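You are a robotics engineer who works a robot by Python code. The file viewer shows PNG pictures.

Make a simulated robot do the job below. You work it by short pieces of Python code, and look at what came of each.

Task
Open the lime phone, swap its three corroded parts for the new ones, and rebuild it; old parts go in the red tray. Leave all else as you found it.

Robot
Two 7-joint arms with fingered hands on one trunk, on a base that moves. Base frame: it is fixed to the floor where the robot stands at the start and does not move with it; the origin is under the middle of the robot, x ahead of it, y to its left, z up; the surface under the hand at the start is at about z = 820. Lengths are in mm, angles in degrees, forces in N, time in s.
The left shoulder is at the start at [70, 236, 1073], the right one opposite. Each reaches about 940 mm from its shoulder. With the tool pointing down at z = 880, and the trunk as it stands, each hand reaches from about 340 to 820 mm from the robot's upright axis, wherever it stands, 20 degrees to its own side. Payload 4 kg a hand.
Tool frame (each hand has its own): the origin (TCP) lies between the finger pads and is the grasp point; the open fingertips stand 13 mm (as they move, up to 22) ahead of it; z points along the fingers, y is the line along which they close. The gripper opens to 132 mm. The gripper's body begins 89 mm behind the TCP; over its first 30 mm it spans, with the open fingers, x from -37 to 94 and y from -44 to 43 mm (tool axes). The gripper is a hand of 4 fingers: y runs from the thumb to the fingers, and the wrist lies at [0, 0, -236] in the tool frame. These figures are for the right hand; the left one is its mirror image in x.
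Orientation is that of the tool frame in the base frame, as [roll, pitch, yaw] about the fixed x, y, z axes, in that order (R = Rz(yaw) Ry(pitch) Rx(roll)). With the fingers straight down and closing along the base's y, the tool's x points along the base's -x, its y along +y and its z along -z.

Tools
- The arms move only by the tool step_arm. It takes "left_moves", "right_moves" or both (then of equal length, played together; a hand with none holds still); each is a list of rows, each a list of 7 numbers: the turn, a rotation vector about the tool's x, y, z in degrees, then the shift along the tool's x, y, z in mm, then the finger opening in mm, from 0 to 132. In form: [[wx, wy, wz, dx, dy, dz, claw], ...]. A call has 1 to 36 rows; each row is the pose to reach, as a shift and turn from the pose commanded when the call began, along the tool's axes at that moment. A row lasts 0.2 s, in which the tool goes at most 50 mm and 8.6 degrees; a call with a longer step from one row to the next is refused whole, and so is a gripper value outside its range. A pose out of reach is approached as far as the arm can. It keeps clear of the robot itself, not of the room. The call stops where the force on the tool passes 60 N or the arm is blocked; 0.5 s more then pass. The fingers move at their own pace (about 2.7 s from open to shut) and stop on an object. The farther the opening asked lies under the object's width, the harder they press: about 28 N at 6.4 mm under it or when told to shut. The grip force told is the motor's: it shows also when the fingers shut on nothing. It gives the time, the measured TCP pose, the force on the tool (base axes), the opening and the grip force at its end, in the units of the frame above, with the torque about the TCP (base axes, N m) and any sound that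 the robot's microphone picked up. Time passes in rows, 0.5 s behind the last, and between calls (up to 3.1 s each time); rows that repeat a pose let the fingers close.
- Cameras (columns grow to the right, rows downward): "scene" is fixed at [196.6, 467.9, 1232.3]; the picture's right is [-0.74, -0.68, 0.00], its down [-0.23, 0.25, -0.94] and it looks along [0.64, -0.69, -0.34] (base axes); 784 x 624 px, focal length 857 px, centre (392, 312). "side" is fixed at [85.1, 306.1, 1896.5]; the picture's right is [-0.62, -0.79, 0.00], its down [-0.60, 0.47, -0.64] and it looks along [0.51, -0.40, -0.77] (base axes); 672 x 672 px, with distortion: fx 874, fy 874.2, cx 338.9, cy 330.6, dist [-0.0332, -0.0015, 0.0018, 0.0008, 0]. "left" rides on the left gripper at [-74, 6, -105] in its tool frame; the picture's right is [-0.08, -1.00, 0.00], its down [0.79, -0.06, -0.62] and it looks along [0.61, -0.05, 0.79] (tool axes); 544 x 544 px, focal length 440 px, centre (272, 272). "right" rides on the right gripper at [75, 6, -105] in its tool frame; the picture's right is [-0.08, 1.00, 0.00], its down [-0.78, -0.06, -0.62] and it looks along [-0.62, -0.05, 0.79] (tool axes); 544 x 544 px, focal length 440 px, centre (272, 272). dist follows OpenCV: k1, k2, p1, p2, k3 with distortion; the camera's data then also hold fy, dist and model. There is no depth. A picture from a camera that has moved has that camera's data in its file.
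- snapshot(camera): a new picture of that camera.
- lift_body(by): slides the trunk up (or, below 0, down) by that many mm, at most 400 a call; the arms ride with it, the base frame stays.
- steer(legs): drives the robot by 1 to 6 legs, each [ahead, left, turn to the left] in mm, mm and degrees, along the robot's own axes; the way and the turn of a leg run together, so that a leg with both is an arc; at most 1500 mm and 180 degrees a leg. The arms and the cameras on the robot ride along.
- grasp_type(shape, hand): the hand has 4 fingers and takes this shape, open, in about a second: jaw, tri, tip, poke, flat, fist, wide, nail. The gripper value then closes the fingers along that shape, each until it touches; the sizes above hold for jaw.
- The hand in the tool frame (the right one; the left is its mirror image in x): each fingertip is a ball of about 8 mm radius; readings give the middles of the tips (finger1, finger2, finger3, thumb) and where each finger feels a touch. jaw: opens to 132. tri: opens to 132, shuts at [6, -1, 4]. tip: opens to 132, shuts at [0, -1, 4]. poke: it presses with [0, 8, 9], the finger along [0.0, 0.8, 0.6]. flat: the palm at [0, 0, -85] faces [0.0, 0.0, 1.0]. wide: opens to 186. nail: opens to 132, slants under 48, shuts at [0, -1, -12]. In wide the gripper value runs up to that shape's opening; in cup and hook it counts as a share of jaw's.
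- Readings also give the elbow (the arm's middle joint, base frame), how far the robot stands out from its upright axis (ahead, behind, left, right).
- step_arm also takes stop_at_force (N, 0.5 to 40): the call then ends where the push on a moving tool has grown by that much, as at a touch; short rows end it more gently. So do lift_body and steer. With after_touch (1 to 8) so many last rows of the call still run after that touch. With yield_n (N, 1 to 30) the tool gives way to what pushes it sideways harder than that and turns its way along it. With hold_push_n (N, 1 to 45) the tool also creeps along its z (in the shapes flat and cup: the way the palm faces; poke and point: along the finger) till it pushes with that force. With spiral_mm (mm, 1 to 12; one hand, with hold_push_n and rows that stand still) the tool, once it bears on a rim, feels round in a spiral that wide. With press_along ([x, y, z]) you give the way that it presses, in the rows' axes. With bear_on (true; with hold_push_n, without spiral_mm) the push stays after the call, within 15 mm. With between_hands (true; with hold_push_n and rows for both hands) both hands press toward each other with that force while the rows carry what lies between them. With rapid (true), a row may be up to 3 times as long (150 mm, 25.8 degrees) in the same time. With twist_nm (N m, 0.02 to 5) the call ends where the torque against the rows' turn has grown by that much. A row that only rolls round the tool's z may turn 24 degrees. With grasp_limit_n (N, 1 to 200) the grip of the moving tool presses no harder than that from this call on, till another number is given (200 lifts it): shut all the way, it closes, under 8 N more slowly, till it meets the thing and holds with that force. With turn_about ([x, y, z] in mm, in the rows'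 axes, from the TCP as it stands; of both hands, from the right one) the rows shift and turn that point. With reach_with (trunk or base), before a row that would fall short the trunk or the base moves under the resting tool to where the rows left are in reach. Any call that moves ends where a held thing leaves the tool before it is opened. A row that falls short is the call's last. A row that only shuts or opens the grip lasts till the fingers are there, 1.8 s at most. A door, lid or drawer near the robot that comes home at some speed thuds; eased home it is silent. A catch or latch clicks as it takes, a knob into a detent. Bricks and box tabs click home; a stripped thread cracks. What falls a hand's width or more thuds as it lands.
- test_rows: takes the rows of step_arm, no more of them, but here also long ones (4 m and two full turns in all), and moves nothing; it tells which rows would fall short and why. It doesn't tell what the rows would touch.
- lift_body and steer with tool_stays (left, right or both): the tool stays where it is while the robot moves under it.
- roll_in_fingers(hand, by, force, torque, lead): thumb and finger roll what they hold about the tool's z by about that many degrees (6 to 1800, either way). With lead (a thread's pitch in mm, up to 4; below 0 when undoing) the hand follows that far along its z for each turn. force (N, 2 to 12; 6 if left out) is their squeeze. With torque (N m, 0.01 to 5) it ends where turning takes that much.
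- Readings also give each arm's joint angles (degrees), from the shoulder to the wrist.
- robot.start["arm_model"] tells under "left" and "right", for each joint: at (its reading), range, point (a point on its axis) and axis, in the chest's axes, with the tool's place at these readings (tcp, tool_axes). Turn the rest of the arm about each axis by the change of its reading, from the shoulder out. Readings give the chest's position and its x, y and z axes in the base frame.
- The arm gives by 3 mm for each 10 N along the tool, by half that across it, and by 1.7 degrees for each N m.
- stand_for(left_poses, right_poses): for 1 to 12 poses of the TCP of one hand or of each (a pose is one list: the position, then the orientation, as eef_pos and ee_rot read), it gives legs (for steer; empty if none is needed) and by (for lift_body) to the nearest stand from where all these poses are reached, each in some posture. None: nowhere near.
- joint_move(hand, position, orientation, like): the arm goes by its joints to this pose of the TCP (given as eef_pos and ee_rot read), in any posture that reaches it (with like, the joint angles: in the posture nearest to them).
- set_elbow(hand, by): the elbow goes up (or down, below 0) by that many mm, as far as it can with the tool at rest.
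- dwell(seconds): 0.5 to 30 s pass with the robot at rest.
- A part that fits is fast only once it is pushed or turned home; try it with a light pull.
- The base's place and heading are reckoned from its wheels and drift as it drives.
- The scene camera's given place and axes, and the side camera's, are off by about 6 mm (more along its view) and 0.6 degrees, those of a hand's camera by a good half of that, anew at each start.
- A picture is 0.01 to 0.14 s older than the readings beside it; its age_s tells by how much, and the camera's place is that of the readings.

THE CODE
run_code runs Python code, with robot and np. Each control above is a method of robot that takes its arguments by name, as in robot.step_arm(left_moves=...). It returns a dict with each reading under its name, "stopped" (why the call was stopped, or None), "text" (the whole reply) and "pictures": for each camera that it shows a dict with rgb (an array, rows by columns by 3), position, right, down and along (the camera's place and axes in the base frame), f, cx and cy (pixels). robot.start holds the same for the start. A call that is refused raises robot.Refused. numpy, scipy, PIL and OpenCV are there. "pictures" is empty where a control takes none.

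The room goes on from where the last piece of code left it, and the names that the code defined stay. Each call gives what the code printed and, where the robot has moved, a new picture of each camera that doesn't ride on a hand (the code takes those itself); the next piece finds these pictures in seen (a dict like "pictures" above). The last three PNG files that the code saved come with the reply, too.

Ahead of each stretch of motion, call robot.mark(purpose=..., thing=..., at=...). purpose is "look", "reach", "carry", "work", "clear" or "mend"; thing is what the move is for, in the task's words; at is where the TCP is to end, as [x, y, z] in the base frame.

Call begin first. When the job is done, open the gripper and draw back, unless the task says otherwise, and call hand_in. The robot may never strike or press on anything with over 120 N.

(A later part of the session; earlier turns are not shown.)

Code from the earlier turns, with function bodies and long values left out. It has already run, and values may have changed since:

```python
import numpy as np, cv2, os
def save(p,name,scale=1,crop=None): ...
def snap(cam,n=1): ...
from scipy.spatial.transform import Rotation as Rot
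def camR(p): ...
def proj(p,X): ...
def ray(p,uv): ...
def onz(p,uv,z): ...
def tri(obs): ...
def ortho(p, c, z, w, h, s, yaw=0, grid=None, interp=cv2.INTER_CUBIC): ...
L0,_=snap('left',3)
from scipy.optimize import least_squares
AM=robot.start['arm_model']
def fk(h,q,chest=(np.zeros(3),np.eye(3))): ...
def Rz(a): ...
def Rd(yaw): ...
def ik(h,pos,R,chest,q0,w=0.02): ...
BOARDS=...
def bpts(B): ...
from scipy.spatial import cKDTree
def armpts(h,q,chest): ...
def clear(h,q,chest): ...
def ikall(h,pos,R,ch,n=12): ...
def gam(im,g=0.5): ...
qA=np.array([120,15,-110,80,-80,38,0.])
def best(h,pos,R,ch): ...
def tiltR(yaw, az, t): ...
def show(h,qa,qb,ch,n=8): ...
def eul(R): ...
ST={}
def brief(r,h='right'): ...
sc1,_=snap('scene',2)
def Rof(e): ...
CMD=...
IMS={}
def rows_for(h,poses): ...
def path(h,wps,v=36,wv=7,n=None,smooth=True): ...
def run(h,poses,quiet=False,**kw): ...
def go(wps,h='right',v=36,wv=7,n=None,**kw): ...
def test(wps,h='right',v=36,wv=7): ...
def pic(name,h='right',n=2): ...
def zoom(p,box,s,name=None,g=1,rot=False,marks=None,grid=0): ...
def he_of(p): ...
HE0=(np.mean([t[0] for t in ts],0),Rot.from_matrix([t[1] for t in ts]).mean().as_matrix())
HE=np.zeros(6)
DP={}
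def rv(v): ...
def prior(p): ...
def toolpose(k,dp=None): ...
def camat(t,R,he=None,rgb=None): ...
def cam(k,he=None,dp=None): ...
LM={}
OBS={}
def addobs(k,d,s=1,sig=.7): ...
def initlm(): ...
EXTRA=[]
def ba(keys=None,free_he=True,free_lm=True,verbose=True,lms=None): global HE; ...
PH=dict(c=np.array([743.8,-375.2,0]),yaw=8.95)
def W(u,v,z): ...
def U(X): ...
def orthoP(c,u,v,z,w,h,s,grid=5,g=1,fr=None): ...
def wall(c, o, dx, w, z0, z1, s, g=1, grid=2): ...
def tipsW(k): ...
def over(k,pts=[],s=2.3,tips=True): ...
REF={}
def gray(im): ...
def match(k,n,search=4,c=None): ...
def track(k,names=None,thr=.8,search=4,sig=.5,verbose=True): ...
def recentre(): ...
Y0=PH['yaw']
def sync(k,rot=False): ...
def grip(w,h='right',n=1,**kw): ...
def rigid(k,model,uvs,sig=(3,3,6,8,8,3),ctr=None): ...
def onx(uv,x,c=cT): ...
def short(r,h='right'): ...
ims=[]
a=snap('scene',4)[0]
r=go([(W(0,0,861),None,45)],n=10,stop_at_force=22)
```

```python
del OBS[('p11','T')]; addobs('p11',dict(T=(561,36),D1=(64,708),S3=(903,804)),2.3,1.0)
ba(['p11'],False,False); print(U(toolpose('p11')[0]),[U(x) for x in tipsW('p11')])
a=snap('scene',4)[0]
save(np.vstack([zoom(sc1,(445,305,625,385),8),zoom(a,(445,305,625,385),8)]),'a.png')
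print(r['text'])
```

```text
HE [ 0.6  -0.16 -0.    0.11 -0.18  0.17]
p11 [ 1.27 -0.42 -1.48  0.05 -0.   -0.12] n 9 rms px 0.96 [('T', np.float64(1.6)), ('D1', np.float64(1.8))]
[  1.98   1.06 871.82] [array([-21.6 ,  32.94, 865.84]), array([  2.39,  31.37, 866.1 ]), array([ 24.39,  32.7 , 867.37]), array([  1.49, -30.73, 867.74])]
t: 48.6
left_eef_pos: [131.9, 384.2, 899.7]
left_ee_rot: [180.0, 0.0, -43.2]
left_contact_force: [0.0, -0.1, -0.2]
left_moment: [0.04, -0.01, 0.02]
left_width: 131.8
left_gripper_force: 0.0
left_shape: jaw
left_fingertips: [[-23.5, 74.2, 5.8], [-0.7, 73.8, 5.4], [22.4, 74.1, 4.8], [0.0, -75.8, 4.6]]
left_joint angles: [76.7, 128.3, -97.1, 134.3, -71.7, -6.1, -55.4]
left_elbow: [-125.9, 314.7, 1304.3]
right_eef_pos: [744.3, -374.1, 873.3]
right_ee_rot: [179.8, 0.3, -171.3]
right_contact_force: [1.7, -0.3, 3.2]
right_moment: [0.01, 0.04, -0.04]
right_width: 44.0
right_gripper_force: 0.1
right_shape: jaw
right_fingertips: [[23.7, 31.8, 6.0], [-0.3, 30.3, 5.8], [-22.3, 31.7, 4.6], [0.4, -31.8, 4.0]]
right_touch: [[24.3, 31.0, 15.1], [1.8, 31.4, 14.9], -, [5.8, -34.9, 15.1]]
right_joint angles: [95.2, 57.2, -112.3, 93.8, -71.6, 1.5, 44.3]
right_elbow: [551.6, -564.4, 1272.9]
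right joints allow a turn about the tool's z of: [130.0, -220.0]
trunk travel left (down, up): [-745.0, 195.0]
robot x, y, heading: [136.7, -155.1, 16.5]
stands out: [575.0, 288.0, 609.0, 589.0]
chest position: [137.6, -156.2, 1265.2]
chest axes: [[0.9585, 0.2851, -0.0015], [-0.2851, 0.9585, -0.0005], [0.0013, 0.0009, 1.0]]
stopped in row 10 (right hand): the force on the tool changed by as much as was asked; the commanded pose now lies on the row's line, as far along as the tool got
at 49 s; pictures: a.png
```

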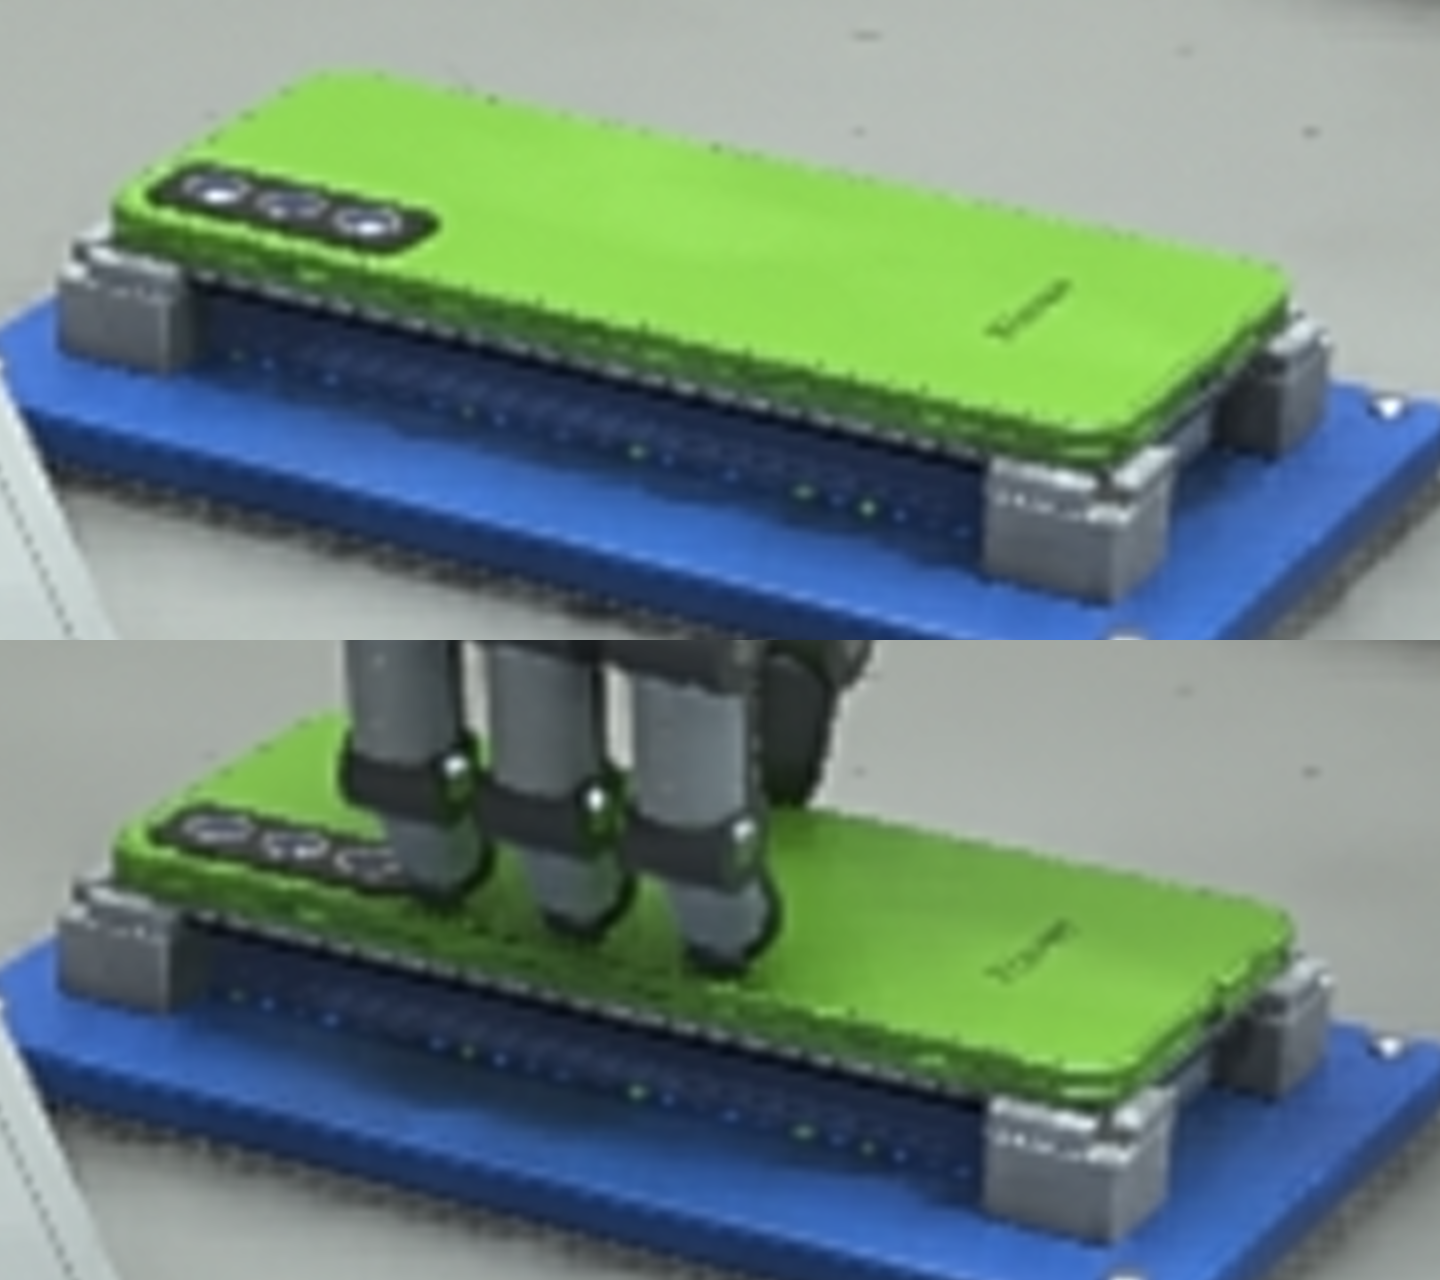

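```python
sync('p11')
robot.mark(purpose='reach',thing='camera glass of the lime phone',at=W(30,5,925).tolist())
test([(W(5,0,895),Rd(Y0)),(W(30,5,925),Rd(Y0+90))])
robot.mark(purpose='reach',thing='lime phone, to hold it down',at=W(-10,20,870).tolist())
r=robot.grasp_type(shape='poke',hand='left'); print([l for l in r['text'].split('\n') if l.startswith('left')]); brief(r,'left')
Lp,_=snap('left'); save(gam(Lp['rgb'],.6),'a.png',2)
```

```text
sync [ 1.27 -0.42 -1.48] [ 0.17 -0.13 -0.18]
every row is in reach
right fingertips at the last pose, as now bent (base frame): [[743.0, -395.0, 918.0], [740.0, -373.0, 917.0], [736.0, -350.0, 918.0], [802.0, -363.0, 919.0]]
['left_eef_pos: [132.0, 384.3, 899.7]', 'left_ee_rot: [180.0, 0.0, -43.3]', 'left_contact_force: [-0.4, 0.3, -0.4]', 'left_moment: [-0.01, -0.01, 0.0]', 'left_width: 0.1', 'left_gripper_force: 0.1', 'left_shape: poke', 'left_fingertips: [[-22.7, 9.6, -30.1], [-1.0, 9.5, -30.7], [22.3, 8.7, -29.5], [0.5, 4.1, 3.9]]', 'left_joint angles: [76.7, 128.3, -97.1, 134.3, -71.6, -6.1, -55.5]', 'left_elbow: [-125.9, 314.7, 1304.3]']
t 50.2 stop None pos [132.0, 384.3, 899.7] rot [180.0, 0.0, -43.3] F [-0.4, 0.3, -0.4] M [-0.01, -0.01, 0.0] w 0.1 g 0.1
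at 50 s; pictures: scene, side, a.png
```

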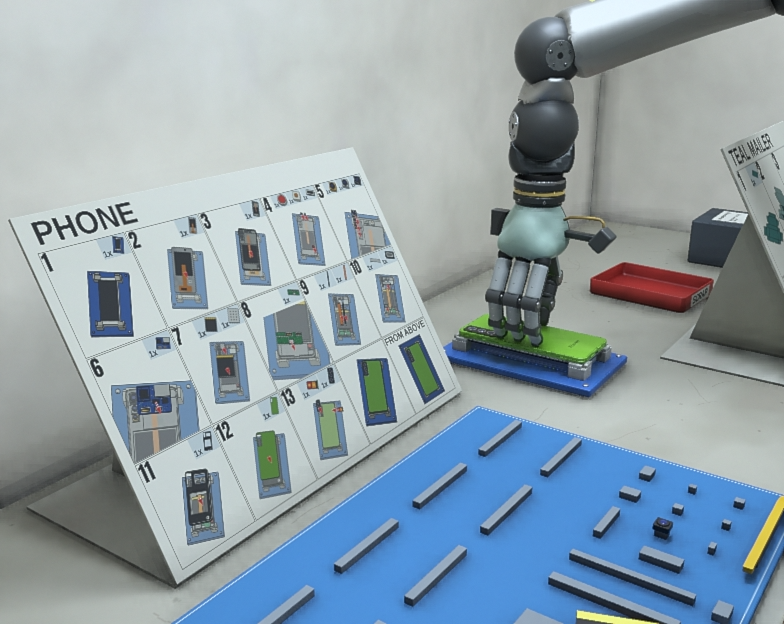

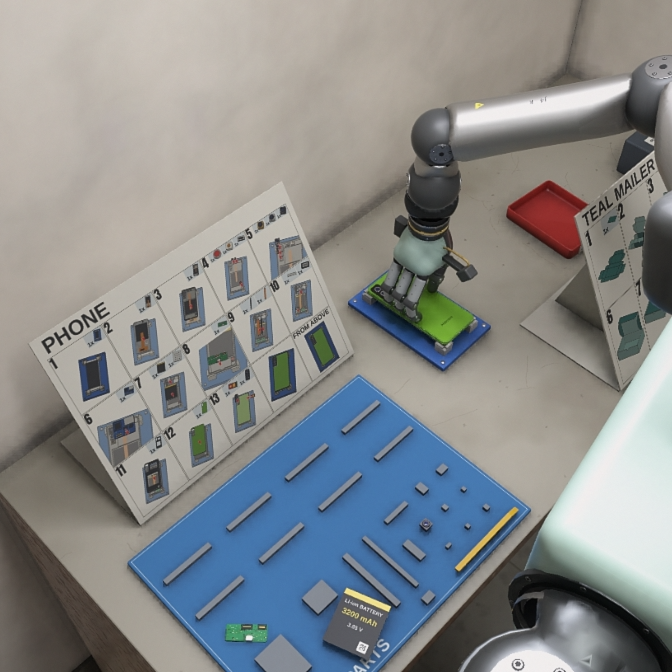

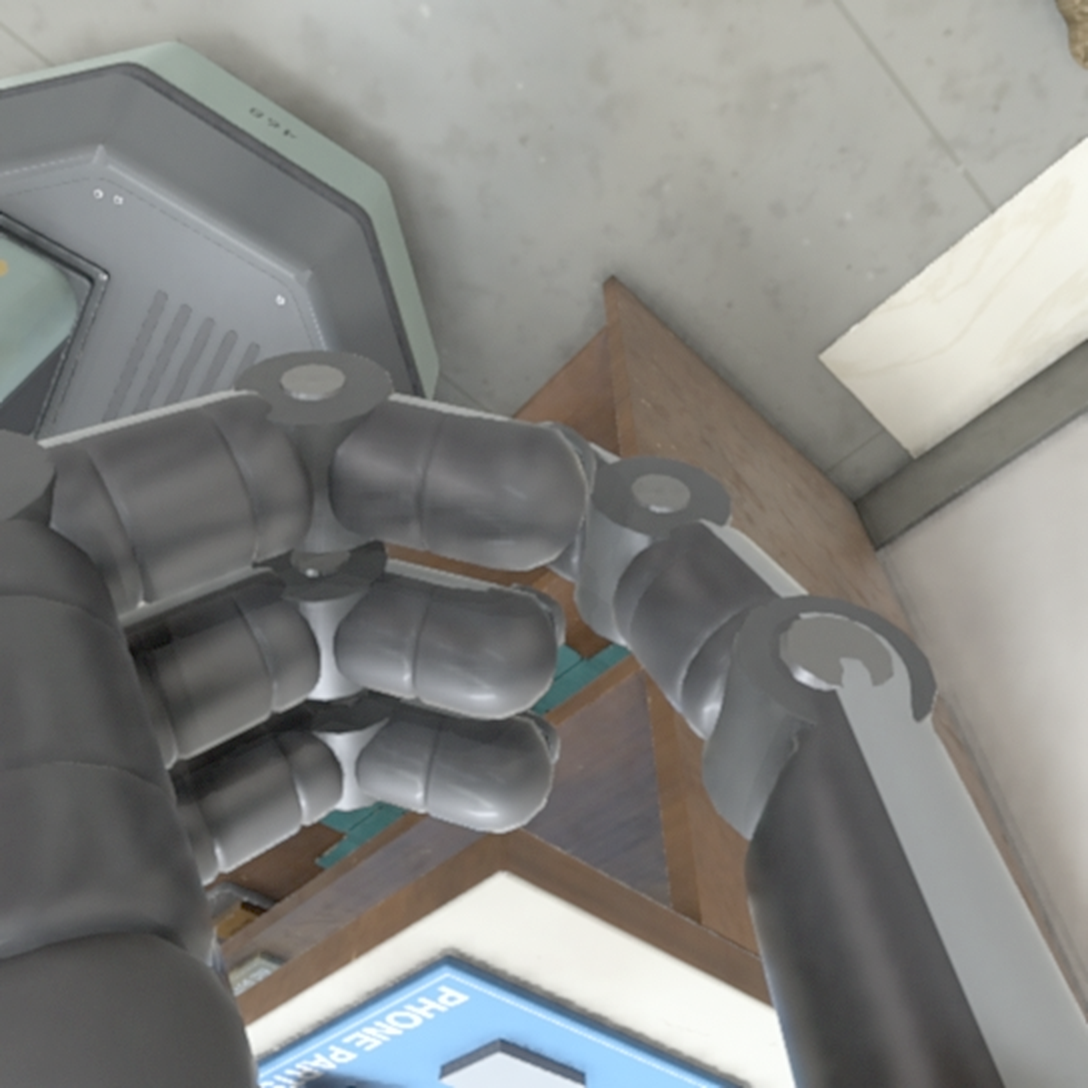

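```python
def best2(h,pos,R,ch,q=None):
    rg=np.array(AM[h]['range']); outs=[]
    def f(q):
        p,Rt,P=fk(h,q,ch)
        return np.r_[p-pos,300*cv2.Rodrigues(Rt@R.T)[0].ravel(),0.01*(q-qA)[:6]]
    for q in ([q] if q is not None else [np.array([105,50,-115,90,-70,10,0.]),np.array([110,5,-105,80,-78,30,0.])]):
        q=np.array(q,float); Rt=fk(h,q,ch)[1]; M=Rt.T@R; a=np.degrees(np.arctan2(M[1,0],M[0,0]))
        q[6]=np.clip(((q[6]+(a if h=='right' else -a))+180)%360-180,-170,170)
        s=least_squares(f,np.clip(q,rg[:,0]+1.1,rg[:,1]-1.1),bounds=(rg[:,0]+1,rg[:,1]-1),max_nfev=40)
        outs.append((np.linalg.norm(s.fun[:6]),s.x))
        if outs[-1][0]<.3: break
    e,q=min(outs,key=lambda a:a[0]); return q,e
TL={'far':W(70,26,855),'farH':W(70,26,930),'near':W(-70,-20,855),'nearH':W(-70,-20,930),'sub':(470,130,835),'subH':(470,130,900),'batt':(405,30,835),'cam':(450,-130,835),'camH':(450,-130,910),'rest1':(612,-185,835),'rest2':(598,-72,835),'flex':(440,-25,835),'sm':(495,-165,835)}
TR={'far':(W(70,26,855),Rd(Y0)),'near':(W(-70,0,855),Rd(Y0)),'nearH':(W(-70,0,930),Rd(Y0)),'tray':((750,-700,875),Rd(Y0)),'trayH':((750,-700,930),Rd(Y0)),'win':(W(50,26,870),tiltR(Y0,Y0+120,35)),'mid':(W(0,0,870),tiltR(Y0,Y0+90,35))}
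for b in [(180,-340,8),(190,-400,8),(185,-370,0),(190,-420,0),(195,-450,8)]:
  for z in (1190,1264):
    ch=(np.array([b[0],b[1],z*1.]),Rz(b[2])); out=[]
    for k,v in TL.items():
        q,e=best2('left',np.array(v,float),Rd(Y0-180),ch)
        if e>1 or q[3]>135 or k in('far',): out.append('%s e%.0f q4 %.0f j7 %.0f'%(k,e,q[3],q[6]))
    out.append('  R:')
    for k,(v,R) in TR.items():
        q,e=best2('right',np.array(v,float),R,ch); out.append('%s e%.0f c%.0f'%(k,e,clear('right',q,ch)))
    print(b,z,' | '.join(out))
```

```text
(180, -340, 8) 1190 far e1 q4 44 j7 77 | subH e17 q4 127 j7 44 | batt e16 q4 143 j7 61 | cam e9 q4 143 j7 102 | camH e28 q4 143 j7 103 | flex e10 q4 143 j7 77 | sm e0 q4 136 j7 103 |   R: | far e0 c60 | near e0 c64 | nearH e0 c99 | tray e0 c79 | trayH e0 c92 | win e0 c53 | mid e0 c27
(180, -340, 8) 1264 far e7 q4 40 j7 75 | batt e0 q4 139 j7 57 | cam e0 q4 137 j7 97 | camH e9 q4 143 j7 102 | flex e0 q4 138 j7 72 |   R: | far e0 c60 | near e0 c91 | nearH e0 c99 | tray e0 c89 | trayH e0 c92 | win e0 c88 | mid e0 c55
(190, -400, 8) 1190 far e0 q4 44 j7 54 | subH e44 q4 115 j7 31 | batt e0 q4 141 j7 47 | cam e17 q4 143 j7 87 | camH e36 q4 143 j7 88 | flex e0 q4 143 j7 63 | sm e0 q4 139 j7 93 |   R: | far e0 c60 | near e0 c62 | nearH e0 c99 | tray e0 c83 | trayH e0 c92 | win e0 c49 | mid e0 c31
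(190, -400, 8) 1264 far e0 q4 39 j7 53 | cam e0 q4 139 j7 84 | camH e17 q4 143 j7 87 | flex e0 q4 135 j7 56 |   R: | far e0 c60 | near e0 c86 | nearH e0 c99 | tray e0 c89 | trayH e0 c92 | win e0 c83 | mid e0 c50
(185, -370, 0) 1190 far e0 q4 55 j7 63 | batt e21 q4 143 j7 47 | cam e39 q4 143 j7 93 | camH e59 q4 143 j7 94 | flex e25 q4 143 j7 64 | sm e5 q4 143 j7 101 |   R: | far e0 c60 | near e0 c63 | nearH e0 c99 | tray e0 c81 | trayH e0 c92 | win e0 c58 | mid e0 c15
(185, -370, 0) 1264 far e0 q4 51 j7 62 | batt e0 q4 140 j7 44 | cam e2 q4 143 j7 92 | camH e39 q4 143 j7 93 | flex e0 q4 141 j7 62 | sm e0 q4 137 j7 96 |   R: | far e0 c60 | near e0 c79 | nearH e0 c99 | tray e0 c89 | trayH e0 c92 | win e0 c79 | mid e0 c45
(190, -420, 0) 1190 far e0 q4 65 j7 64 | batt e0 q4 142 j7 38 | cam e37 q4 143 j7 79 | camH e58 q4 143 j7 79 | flex e7 q4 143 j7 53 | sm e9 q4 143 j7 90 |   R: | far e0 c55 | near e0 c66 | nearH e0 c99 | tray e0 c83 | trayH e0 c92 | win e0 c59 | mid e0 c21
(190, -420, 0) 1264 far e0 q4 62 j7 64 | cam e0 q4 143 j7 77 | camH e38 q4 143 j7 79 | flex e0 q4 137 j7 47 | sm e0 q4 138 j7 85 |   R: | far e0 c60 | near e0 c82 | nearH e0 c99 | tray e0 c89 | trayH e0 c92 | win e0 c75 | mid e0 c45
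(195, -450, 8) 1190 far e0 q4 54 j7 55 | cam e13 q4 143 j7 75 | camH e31 q4 143 j7 75 | flex e0 q4 138 j7 49 | sm e0 q4 140 j7 83 |   R: | far e0 c60 | near e0 c74 | nearH e0 c99 | tray e0 c87 | trayH e0 c92 | win e0 c58 | mid e0 c16
(195, -450, 8) 1264 far e0 q4 52 j7 57 | cam e0 q4 138 j7 71 | camH e13 q4 143 j7 75 |   R: | far e0 c60 | near e0 c86 | nearH e0 c99 | tray e0 c89 | trayH e0 c92 | win e0 c84 | mid e0 c63
at 50 s; pictures: none, as the robot has not moved
```

```python
TL['right']=W(-20,-35,855); TL['tray']=(745,-690,880)
for b in [(195,-450,8),(200,-490,8),(200,-490,14),(200,-490,3),(185,-490,8),(205,-530,8)]:
  for z in (1264,1320):
    ch=(np.array([b[0],b[1],z*1.]),Rz(b[2])); out=[]
    for k,v in TL.items():
        q,e=best2('left',np.array(v,float),Rd(Y0-180),ch)
        if e>1 or q[3]>135 or q[3]<55 or q[1]<-12 or k in('far',): out.append('%s e%.0f q2 %.0f q4 %.0f'%(k,e,q[1],q[3]))
    out.append('  R:')
    for k,(v,R) in TR.items():
        q,e=best2('right',np.array(v,float),R,ch); c=clear('right',q,ch)
        if e>1 or c<70 or q[1]<-12: out.append('%s e%.0f c%.0f q2 %.0f'%(k,e,c,q[1]))
    print(b,z,' | '.join(out))
```

```text
(195, -450, 8) 1264 far e0 q2 -1 q4 52 | farH e0 q2 1 q4 54 | cam e0 q2 62 q4 138 | camH e13 q2 68 q4 143 | tray e94 q2 -22 q4 52 |   R: | far e0 c60 q2 -10 | mid e0 c63 q2 31
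(195, -450, 8) 1320 far e0 q2 -4 q4 43 | farH e0 q2 -0 q4 52 | camH e0 q2 63 q4 141 | tray e97 q2 -22 q4 47 |   R: | far e0 c60 q2 -15
(200, -490, 8) 1264 far e0 q2 5 q4 57 | cam e0 q2 71 q4 137 | camH e5 q2 77 q4 143 | tray e68 q2 -22 q4 50 |   R: | far e0 c60 q2 -20 | mid e0 c59 q2 26
(200, -490, 8) 1320 far e0 q2 2 q4 52 | camH e0 q2 72 q4 139 | tray e71 q2 -22 q4 45 |   R: | far e2 c62 q2 -22
(200, -490, 14) 1264 far e0 q2 -7 q4 42 | farH e0 q2 -4 q4 47 | camH e0 q2 65 q4 140 | tray e95 q2 -22 q4 56 |   R: | far e0 c60 q2 -6 | mid e0 c62 q2 35
(200, -490, 14) 1320 far e0 q2 -11 q4 34 | farH e0 q2 -6 q4 44 | camH e0 q2 62 q4 135 | tray e98 q2 -22 q4 51 |   R: | far e0 c60 q2 -9
(200, -490, 3) 1264 far e0 q2 14 q4 66 | cam e0 q2 81 q4 139 | camH e17 q2 86 q4 143 | sm e0 q2 67 q4 135 | tray e45 q2 -22 q4 45 |   R: | far e18 c74 q2 -22 | win e0 c73 q2 -13 | mid e0 c51 q2 18
(200, -490, 3) 1320 far e0 q2 11 q4 62 | camH e0 q2 83 q4 141 | tray e49 q2 -22 q4 40 |   R: | far e26 c81 q2 -22 | win e0 c67 q2 -16 | mid e0 c69 q2 16
(185, -490, 8) 1264 far e0 q2 2 q4 50 | farH e0 q2 4 q4 55 | camH e0 q2 73 q4 142 | tray e73 q2 -22 q4 48 |   R: | far e0 c60 q2 -22 | mid e0 c64 q2 24
(185, -490, 8) 1320 far e0 q2 -1 q4 42 | farH e0 q2 3 q4 51 | camH e0 q2 70 q4 137 | tray e77 q2 -22 q4 44 |   R: | far e9 c67 q2 -22
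(205, -530, 8) 1264 far e0 q2 11 q4 62 | camH e0 q2 85 q4 141 | tray e42 q2 -22 q4 48 |   R: | far e15 c72 q2 -22 | mid e0 c59 q2 20
(205, -530, 8) 1320 far e0 q2 8 q4 56 | camH e0 q2 82 q4 136 | tray e46 q2 -22 q4 43 |   R: | far e23 c79 q2 -22 | win e0 c83 q2 -13
at 50 s; pictures: none, as the robot has not moved
```

```python
robot.mark(purpose='reach',thing='lime phone, to hold it down',at=W(-10,-50,965).tolist())
r=go([(W(2,0,895),Rd(Y0)),(W(-10,-50,965),Rd(Y0+35))],wv=8.3)
p=pic('p12'); track('p12',thr=.75); 
r=robot.steer(legs=[[-10,-320,-7.6]],tool_stays='right'); print(r['text']); brief(r)
CH=(np.array(r['chest position']),Rz(r['robot x, y, heading'][2]))
print(clear('right',r['right_joint angles'],CH))
for h in CMD: CMD[h].update(p=np.array(r[h+'_eef_pos']),R=Rof(r[h+'_ee_rot']))
p=pic('p13'); save(over('p13',list(LM.values())),'a.png'); save(snap('left')[0],'b.png',1.5)
```

```text
t 52.0 stop None pos [739.9, -427.2, 962.5] rot [179.9, 0.0, -136.0] F [-0.7, 0.4, 0.0] M [-0.02, 0.0, 0.01] w 43.8 g 0.0
   err [-1.7 -0.4 -2.5] [0.1 0.1 0.2] q [115.0, 64.0, -122.0, 98.0, -79.0, 9.0, 5.0] clr 121
   >> right joints allow a turn about the tool's z of: [160.0, -180.0]
p12 L1(0.699999988079071, 1.5)0.95 L2(0.699999988079071, 1.5)0.95 L3(0.699999988079071, 1.600000023841858)0.94 D1(0.8999999761581421, 1.100000023841858)0.97 D2(0.800000011920929, 1.399999976158142)0.91 D3(-0.10000000149011612, 1.2999999523162842)0.95
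t: 58.8
left_eef_pos: [262.3, 69.2, 898.1]
left_ee_rot: [179.9, 0.0, -50.7]
left_contact_force: [0.8, -0.5, 0.4]
left_moment: [0.01, 0.02, 0.01]
left_width: 0.1
left_gripper_force: 0.0
left_shape: poke
left_fingertips: [[-22.9, 10.6, -33.6], [0.2, 11.3, -33.4], [23.2, 11.3, -32.7], [-0.7, 0.2, 3.8]]
left_joint angles: [76.8, 128.3, -97.7, 134.2, -71.2, -6.5, -55.6]
left_elbow: [-1.6, 31.4, 1310.0]
right_eef_pos: [741.6, -421.3, 962.8]
right_ee_rot: [-179.8, -0.2, -135.8]
right_contact_force: [0.4, 0.4, 0.7]
right_moment: [0.01, 0.01, -0.03]
right_width: 43.8
right_gripper_force: 0.0
right_shape: jaw
right_fingertips: [[23.2, 29.7, 4.9], [-0.5, 29.7, 5.0], [-23.7, 30.3, 4.8], [0.4, -31.8, 4.0]]
right_joint angles: [104.2, 13.0, -109.3, 88.6, -74.4, 14.1, 40.3]
right_elbow: [645.6, -685.2, 1344.4]
trunk travel left (down, up): [-748.0, 192.0]
robot x, y, heading: [199.3, -473.7, 9.1]
stands out: [594.0, 288.0, 610.0, 355.0]
chest position: [200.8, -467.1, 1268.4]
chest axes: [[0.9868, 0.1619, -0.0021], [-0.1619, 0.9868, -0.002], [0.0018, 0.0023, 1.0]]
t 58.8 stop None pos [741.6, -421.3, 962.8] rot [-179.8, -0.2, -135.8] F [0.4, 0.4, 0.7] M [0.01, 0.01, -0.03] w 43.8 g 0.0
126.68620595369097
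at 59 s; pictures: scene, side, a.png, b.png
```

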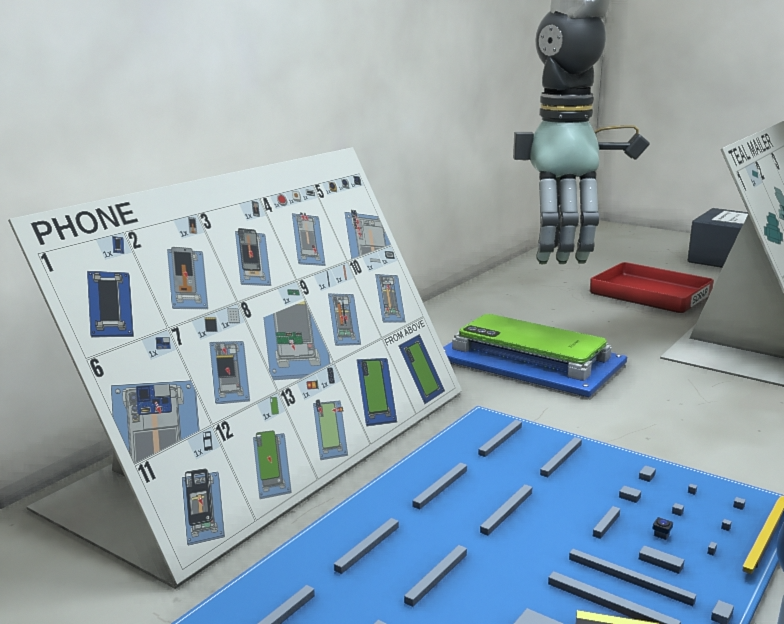

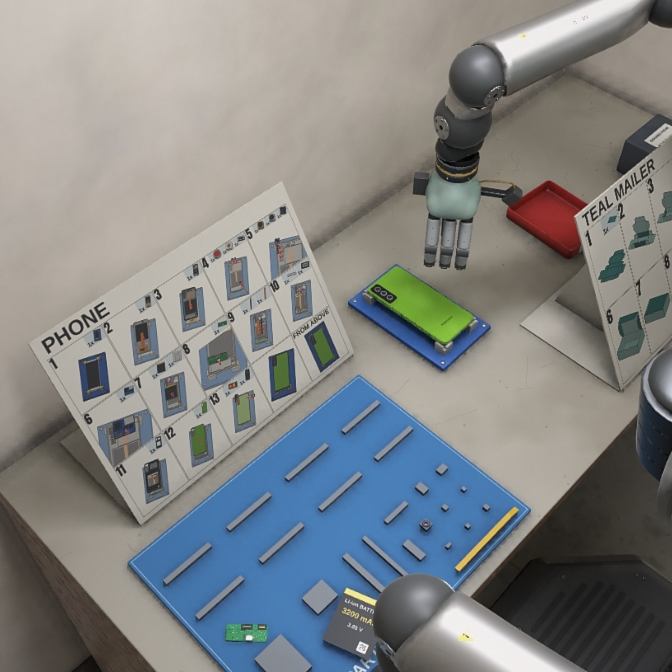

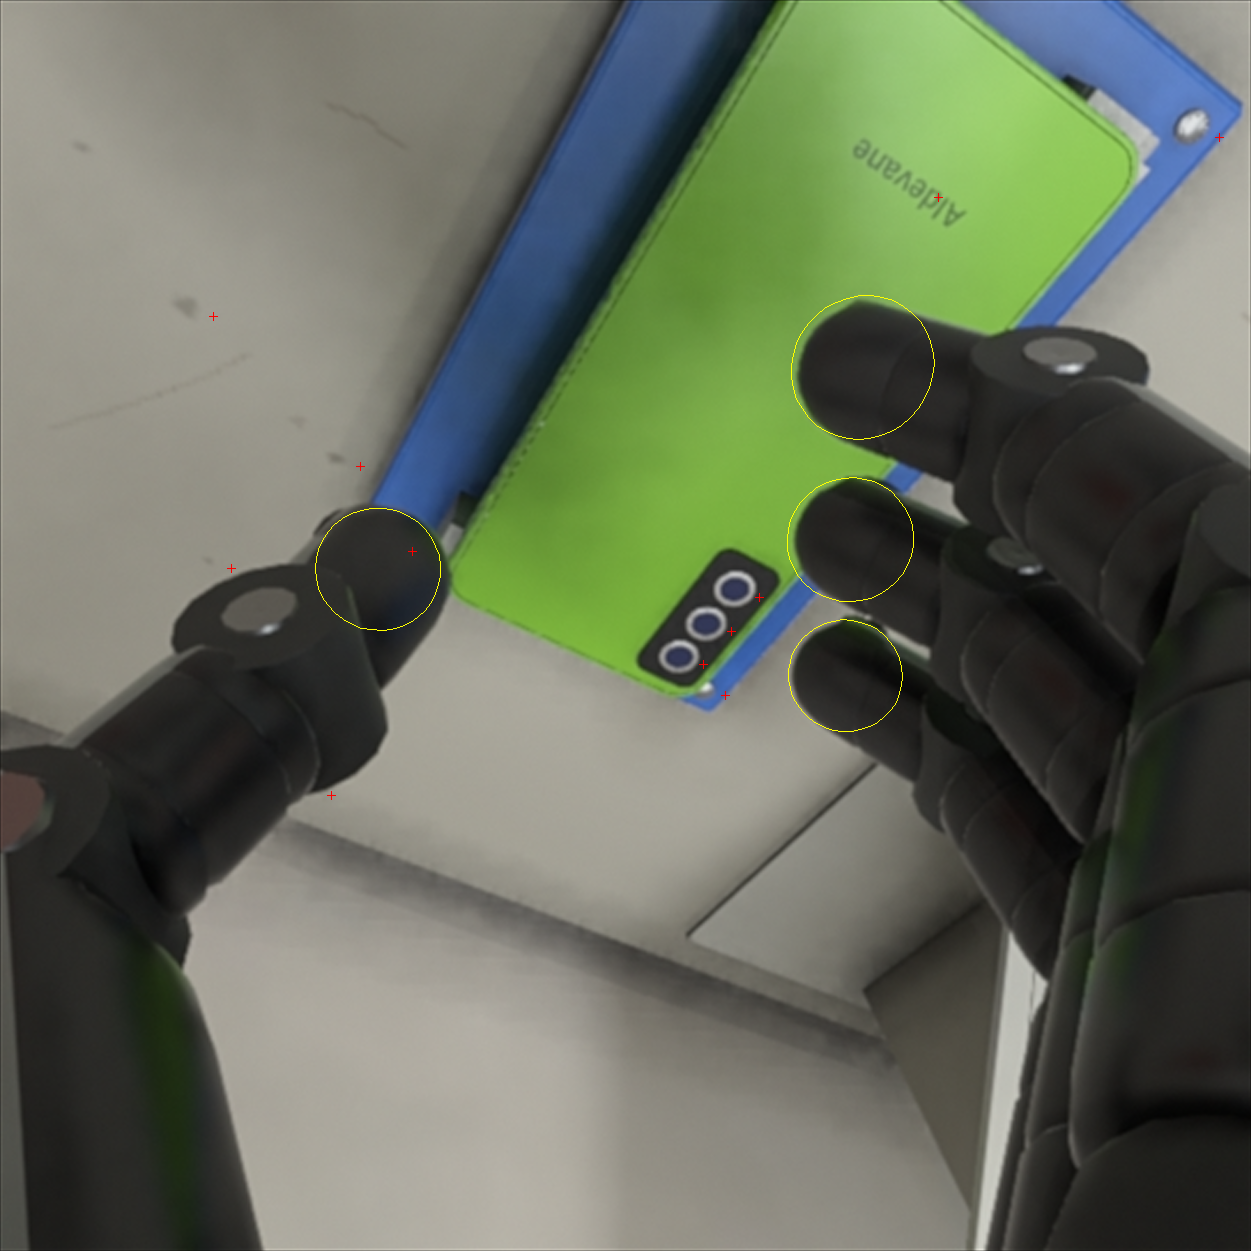

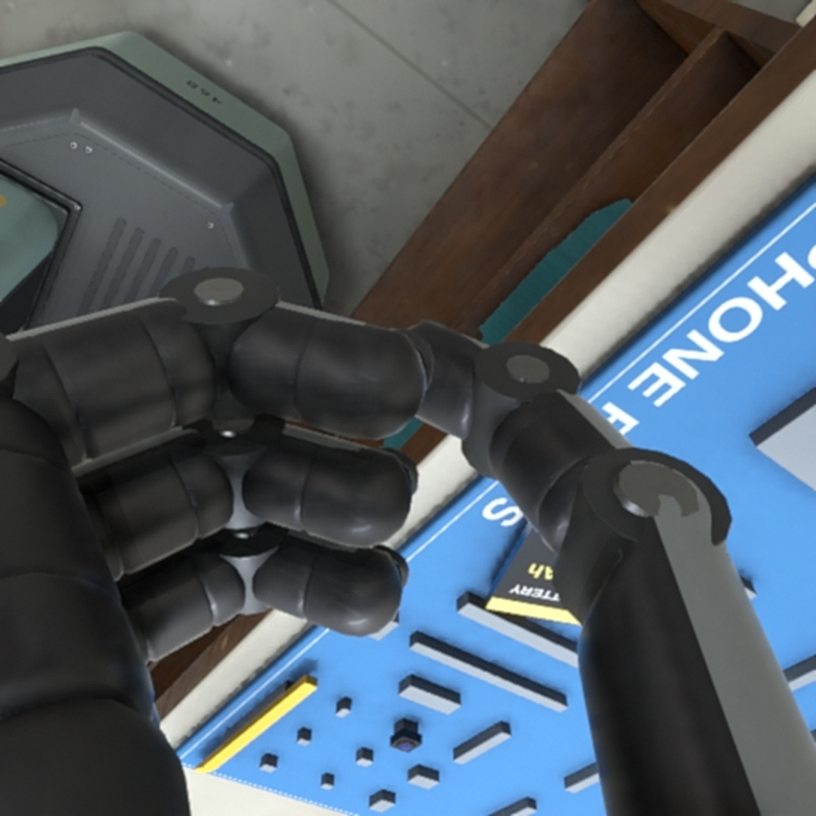

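```python
ts=[he_of(IMS[k]) for k in IMS]; A=np.array([t[0] for t in ts]); print(A.mean(0),A.std(0))
nomR=(A.mean(0),Rot.from_matrix([t[1] for t in ts]).mean().as_matrix())
tl=he_of({**L0,'meas':(np.array(robot.start['left_eef_pos']),Rof(robot.start['left_ee_rot']))}); print(tl[0])
Mx=np.diag([-1,1,1.]); RL=Mx@nomR[1]@Mx; print(Rot.from_matrix(RL@tl[1].T).as_rotvec(degrees=True))
NOM={'right':nomR,'left':(Mx@nomR[0],RL)}
HEs={'right':np.r_[HE0[0]+HE[:3]-nomR[0],Rot.from_matrix(rv(HE[3:])@HE0[1]@nomR[1].T).as_rotvec(degrees=True)],'left':np.zeros(6)}; print(HEs)
def prior(p):
    (pc,Rc),(pm,Rm)=p['cmd'],p['meas']; n=NOM[p['hand']]
    R3=camR(p).T@n[1].T; p3=p['position']-R3@n[0]
    a=p.get('wc',0.3)
    d=(Rot.from_matrix(Rm@Rc.T).as_rotvec(degrees=True)+Rot.from_matrix(R3@Rc.T).as_rotvec(degrees=True))/2
    return a*pc+(1-a)*(pm+p3)/2, rv(d*(1-a))@Rc
def camat(t,R,h='right',he=None,rgb=None):
    he=HEs[h] if he is None else he
    Rc=R@rv(he[3:])@NOM[h][1]
    return dict(position=t+R@(NOM[h][0]+he[:3]),right=Rc[:,0],down=Rc[:,1],along=Rc[:,2],f=440.3,cx=272.,cy=272.,rgb=rgb)
def cam(k,he=None,dp=None):
    t,R=toolpose(k,dp); return camat(t,R,IMS[k]['hand'],he,IMS[k]['rgb'])
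def ba(keys=None,free_he=True,free_lm=True,verbose=True):
    initlm()
    obs=[(k,n,uv,s) for (k,n),(uv,s) in OBS.items() if n in LM and (keys is None or k in keys)]
    if not obs: print('no obs'); return
    ks=sorted(set(o[0] for o in obs)); ns=sorted(set(o[1] for o in obs)) if free_lm is True else list(free_lm or [])
    byk={k:[o for o in obs if o[0]==k] for k in ks}; ni={n:i for i,n in enumerate(ns)}; o0=12+6*len(ks)
    x0=np.r_[HEs['right'],HEs['left'],np.ravel([DP.get(k,np.zeros(6)) for k in ks]),np.ravel([LM[n] for n in ns])]
    he0=x0[:12].copy(); l0=x0[o0:].copy()
    def un(x):
        L=dict(LM); L.update({n:x[o0+3*i:o0+3*i+3] for n,i in ni.items()})
        return {'right':x[:6],'left':x[6:12]},{k:x[12+6*i:18+6*i] for i,k in enumerate(ks)},L
    def f(x,parts=False):
        he,dp,L=un(x); r=[]
        for k in ks:
            c=cam(k,he[IMS[k]['hand']],dp[k]); o=byk[k]
            r.append(((proj(c,np.array([L[a[1]] for a in o]))-np.array([a[2] for a in o]))/np.array([a[3] for a in o])[:,None]).ravel())
        if parts: return r
        for k in ks: r.append(dp[k]/np.array([.6,.6,.6,.13,.13,.13])/IMS[k].get('loose',1))
        r.append(x[:12]/np.tile([2,2,2.5,.3,.3,.3],2) if free_he else (x[:12]-he0)*1e3)
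        r.append((x[o0:]-l0)/20)
        if free_lm is True or free_he:
            for e in EXTRA: r.append(np.atleast_1d(e(he,L)))
        return np.concatenate(r)
    m=len(f(x0)); S=np.zeros((m,len(x0)),bool); row=0
    for i,k in enumerate(ks):
        for a in byk[k]:
            S[row:row+2,:12]=1; S[row:row+2,12+6*i:18+6*i]=1
            if a[1] in ni: S[row:row+2,o0+3*ni[a[1]]:o0+3*ni[a[1]]+3]=1
            row+=2
    s=least_squares(f,x0,loss='soft_l1',f_scale=1.5,max_nfev=25)
    he,dp,L=un(s.x)
    if free_he: HEs.update({h:v.copy() for h,v in he.items()})
    DP.update({k:v.copy() for k,v in dp.items()}); LM.update({n:np.array(v) for n,v in L.items()})
    if verbose:
        if free_he: print('HE',HEs)
        for k,r in zip(ks,f(s.x,True)):
            e=np.linalg.norm(r.reshape(-1,2),axis=1)*np.array([a[3] for a in byk[k]])
            print(k,DP[k],'n',len(e),'rms px %.2f'%np.sqrt((e**2).mean()),[(a[1],round(float(x),1)) for a,x in zip(byk[k],e) if x>1.2])
    return s
def track(k,names=None,thr=.8,search=4,sig=.5,verbose=True):
    out=[]
    for n in (names or REF):
        if REF[n][0]==k: continue
        m=match(k,n,search)
        if m is not None and m[1]>thr: OBS[(k,n)]=(m[0],sig*(2 if n[0]=='S' else 1)); out.append('%s(%.1f,%.1f)%.2f'%(n,m[2][0],m[2][1],m[1]))
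    if verbose: print(k,' '.join(out))
for k in IMS: IMS[k].pop('pri',None)
ba(['p12'],False,False)
addobs('p13',dict(S1=(1191,125),D1=(185,306),D2=(336,458),D4=(208,560),L1=(679,657),L2=(706,623),L3=(735,589),T=(909,183)),2.3,1.)
IMS['p13']['loose']=30; ba(['p13'],False,False)
t1,R1_=toolpose('p13'); t0,R0_=IMS['p13']['pri']; print(t1-t0)
dth=-DP['p13'][5]; print('dth',dth)
def T_(X): return Rz(dth)@(X-t1*[1,1,0])+t0*[1,1,0]
for n in LM: LM[n]=T_(LM[n])
for k in IMS:
    if k!='p13':
        t,R=toolpose(k,np.zeros(6)); IMS[k]['pri']=(T_(t),Rz(dth)@R); IMS[k]['loose']=1.5
IMS['p13']['loose']=1; DP['p13']=np.zeros(6); recentre(); Y0=PH['yaw']; eu,ev=Rz(Y0)[:,0],Rz(Y0)[:,1]; print(PH)
track('p13',search=3); ba(['p13'],False,False)
```

```text
[  74.07    6.62 -104.21] [0.85 0.89 0.81]
[ -74.9     5.88 -105.79]
[-0.13  0.01 -0.04]
{'right': array([ 0.04,  0.08, -0.61,  0.15, -0.15,  0.15]), 'left': array([0., 0., 0., 0., 0., 0.])}
p12 [-0.54 -1.36 -0.32 -0.08 -0.04 -0.06] n 6 rms px 0.32 []
p13 [-1.58  6.42  0.33  0.05  0.2   0.08] n 8 rms px 0.34 []
[-1.58  6.42  0.33]
dth -0.08185225790406446
{'c': array([ 745.42, -382.29,    0.  ]), 'yaw': 8.725775083239878}
p13 L1(-0.1,-0.3)0.95 L2(-0.1,-0.3)0.95 L3(-0.1,-0.3)0.95 S1(0.6,-0.7)0.92 D1(0.5,-0.5)0.96 D2(0.2,-0.1)0.95 D4(-0.1,-0.6)0.86
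p13 [-0.15  0.08  0.24  0.04  0.05  0.06] n 8 rms px 0.39 []
at 59 s; pictures: none, as the robot has not moved
```

```python
for k in BOARDS: BOARDS[k]=BOARDS[k]+[1,-7,0]
OB=cKDTree(np.vstack([bpts(B) for B in BOARDS.values()]))
robot.mark(purpose='reach',thing='camera glass of the lime phone',at=W(56,26,880).tolist())
r=robot.grasp_type(shape='nail',hand='left'); brief(r,'left'); print(r['left_fingertips']); CMD['left']['w']=132.
robot.mark(purpose='reach',thing='lime phone, to hold it down',at=W(-35,-10,870).tolist())
r=robot.grasp_type(shape='poke',hand='right'); brief(r); print(r['right_fingertips']); CMD['right']['w']=0.
def seg(a,b,r,n=5): return np.c_[np.linspace(a,b,n),np.full(n,r)]
def handmodel(h,tips=None,shape=None):
    tips=np.array(ST[h+'_fingertips'] if tips is None else tips,float); sx=1 if h=='right' else -1
    P=[seg((0,0,-125),(0,0,-236),44),seg((50*sx,6,-128),(85*sx,6,-118),20,3),seg((-50*sx,0,-125),(-50*sx,0,-145),18,2)]
    for i,t in enumerate(tips):
        sg=1 if i<3 else -1; base=np.array([t[0],sg*26,-100.])
        d=t-base; L=np.linalg.norm(d); hgt=np.sqrt(max(61**2-(L/2)**2,25)); nrm=np.array([0,sg*d[2],-sg*d[1]])/L
        mid=(base+t)/2+nrm*hgt*.85
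        P+= [seg(base,mid,12),seg(mid,t,10,7)]
    return np.vstack(P)
def handW(h,p,R,tips=None):
    M=handmodel(h,tips); return np.c_[p+M[:,:3]@R.T,M[:,3]]
def gap(A,B): return (np.linalg.norm(A[:,None,:3]-B[None,:,:3],axis=2)-A[:,None,3]-B[None,:,3]).min()
def envgap(A): return (OB.query(A[:,:3])[0]-A[:,3]).min()
def resamp(ps,n,h):
    c=CMD[h]; return ps+[ps[-1]]*(n-len(ps)) if ps else [(c['p'],c['R'],c['w'])]*n
def check(L,Rr,tl=None,tr=None):
    n=max(len(L),len(Rr)); L=resamp(L,n,'left'); Rr=resamp(Rr,n,'right'); g=[];e1=[];e2=[]
    for a,b in zip(L,Rr):
        A=handW('left',a[0],a[1],tl);B=handW('right',b[0],b[1],tr); g.append(gap(A,B)); e1.append(envgap(A)); e2.append(envgap(B))
    print('rows',n,'hand gap min %.0f end %.0f'%(min(g),g[-1]),'env L %.0f R %.0f'%(min(e1),min(e2)))
    if n<=36: print(robot.test_rows(left_moves=rows_for('left',L),right_moves=rows_for('right',Rr))['text'])
def run2(L,Rr,**kw):
    n=max(len(L),len(Rr)); L=resamp(L,n,'left'); Rr=resamp(Rr,n,'right')
    for i in range(0,n,36):
        l,rr=L[i:i+36],Rr[i:i+36]
        r=robot.step_arm(left_moves=rows_for('left',l),right_moves=rows_for('right',rr),**kw)
        ST.update({k:v for k,v in r.items() if k not in('pictures','text')})
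        for h,ps in(('left',l),('right',rr)):
            p,R,w=ps[-1]
            if r['stopped']: CMD[h].update(p=np.array(r[h+'_eef_pos']),R=Rof(r[h+'_ee_rot']),w=w)
            else: CMD[h].update(p=np.array(p,float),R=R,w=w)
        if r['stopped']: break
    for h,ps in(('left',L),('right',Rr)): report(r,h,ps[-1])
    extra(r); return r
def report(r,h,tgt):
    pm=np.array(r[h+'_eef_pos']); CHn=(np.array(r['chest position']),CH[1])
    print(h[0].upper(),'t',r['t'],'U',U(pm).round(1),'err',(pm-tgt[0]).round(1),np.degrees(Rot.from_matrix(Rof(r[h+'_ee_rot'])@tgt[1].T).as_rotvec()).round(1),'F',r[h+'_contact_force'],'M',r[h+'_moment'],'w',r[h+'_width'],'g',r[h+'_gripper_force'],'q',[int(x) for x in r[h+'_joint angles']],'clr',round(clear(h,r[h+'_joint angles'],CHn)))
def extra(r):
    known=('t:','trunk tr','robot x','stands out','chest')+tuple(h+s for h in('left','right') for s in('_eef','_ee_','_con','_mom','_wid','_grip','_sha','_fingertips','_joint','_elb',' joints allow'))
    for ln in r['text'].split('\n'):
        if not ln.startswith(known): print('   >>',ln)
def run(h,poses,quiet=False,**kw):
    for i in range(0,len(poses),36):
        ps=poses[i:i+36]
        r=robot.step_arm(**{h+'_moves':rows_for(h,ps)},**kw)
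        ST.update({k:v for k,v in r.items() if k not in('pictures','text')})
        p,R,w=ps[-1]; pm=np.array(r[h+'_eef_pos'])
        if r['stopped'] or 'hold_push_n' in kw or 'yield_n' in kw:
            CMD[h].update(p=pm.copy(),w=w)
            CMD[h]['R']=R if np.degrees(Rot.from_matrix(Rof(r[h+'_ee_rot']).T@R).magnitude())<1.5 else Rof(r[h+'_ee_rot'])
        else: CMD[h].update(p=np.array(p,float),R=R,w=w)
        if r['stopped']: break
    if not quiet or r['stopped']: report(r,h,ps[-1]); extra(r)
    return r
YL=Y0+180
RH=tiltR(Y0+90,Y0+90,35); print(RH)
def tcp_for(tip,R,off): return np.array(tip,float)-R@np.array(off,float)
TH=np.array([0,1,4.])
Rp=path('right',[(tcp_for(W(-35,-10,885),RH,TH),RH)],wv=6)
Lp=path('left',[((420,-10,940),Rd(160),70),((590,-200,940),Rd(YL),40),(W(-10,60,935),Rd(YL),34)])
check(Lp,Rp)
A=handW('left',W(56,26,860),Rd(YL)); B=handW('right',tcp_for(W(-35,-10,867),RH,TH),RH); print(gap(A,B),envgap(A),envgap(B))
save(gam(snap('left')[0]['rgb'],.6),'a.png',1.5)
```

```text
t 59.7 stop None pos [262.3, 68.9, 898.4] rot [179.9, 0.0, -50.7] F [-0.4, -0.7, 0.4] M [-0.01, -0.01, -0.02] w 129.6 g 0.1
[[-22.9, 97.7, -9.3], [-0.2, 70.0, 5.9], [23.6, 98.8, -8.5], [0.0, -68.2, 6.5]]
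t 61.3 stop None pos [741.6, -421.7, 962.9] rot [-179.9, -0.2, -135.8] F [-0.4, -1.4, 0.2] M [0.02, -0.01, 0.01] w 0.0 g 0.0
[[22.8, 10.3, -32.5], [-0.4, 9.3, -29.5], [-23.4, 9.6, -32.6], [0.0, 4.2, 4.3]]
[[ 0.12 -0.99 -0.09]
 [-0.81 -0.15  0.57]
 [-0.57  0.   -0.82]]
rows 20 hand gap min -4 end -2 env L 71 R 72
left hand would fall short: row 15, 16, 17, 18, 19, 20 (row 15: joint 1, 2 at its end (1 is at the shoulder); short by 5.0 mm and 0.0 degrees; another posture of the arm reaches the last pose; with reach_with the robot looks for a place from which the rows are in reach)
left fingertips at the last pose, as now bent (base frame): [[719.0, -430.0, 949.0], [738.0, -398.0, 932.0], [765.0, -423.0, 949.0], [715.0, -250.0, 933.0]]
right fingertips at the last pose, as now bent (base frame): [[708.0, -439.0, 902.0], [706.0, -419.0, 913.0], [703.0, -402.0, 928.0], [708.0, -399.0, 885.0]]
12.458400636098084 19.762369255992713 99.03894852441121
at 61 s; pictures: scene, side, a.png
```

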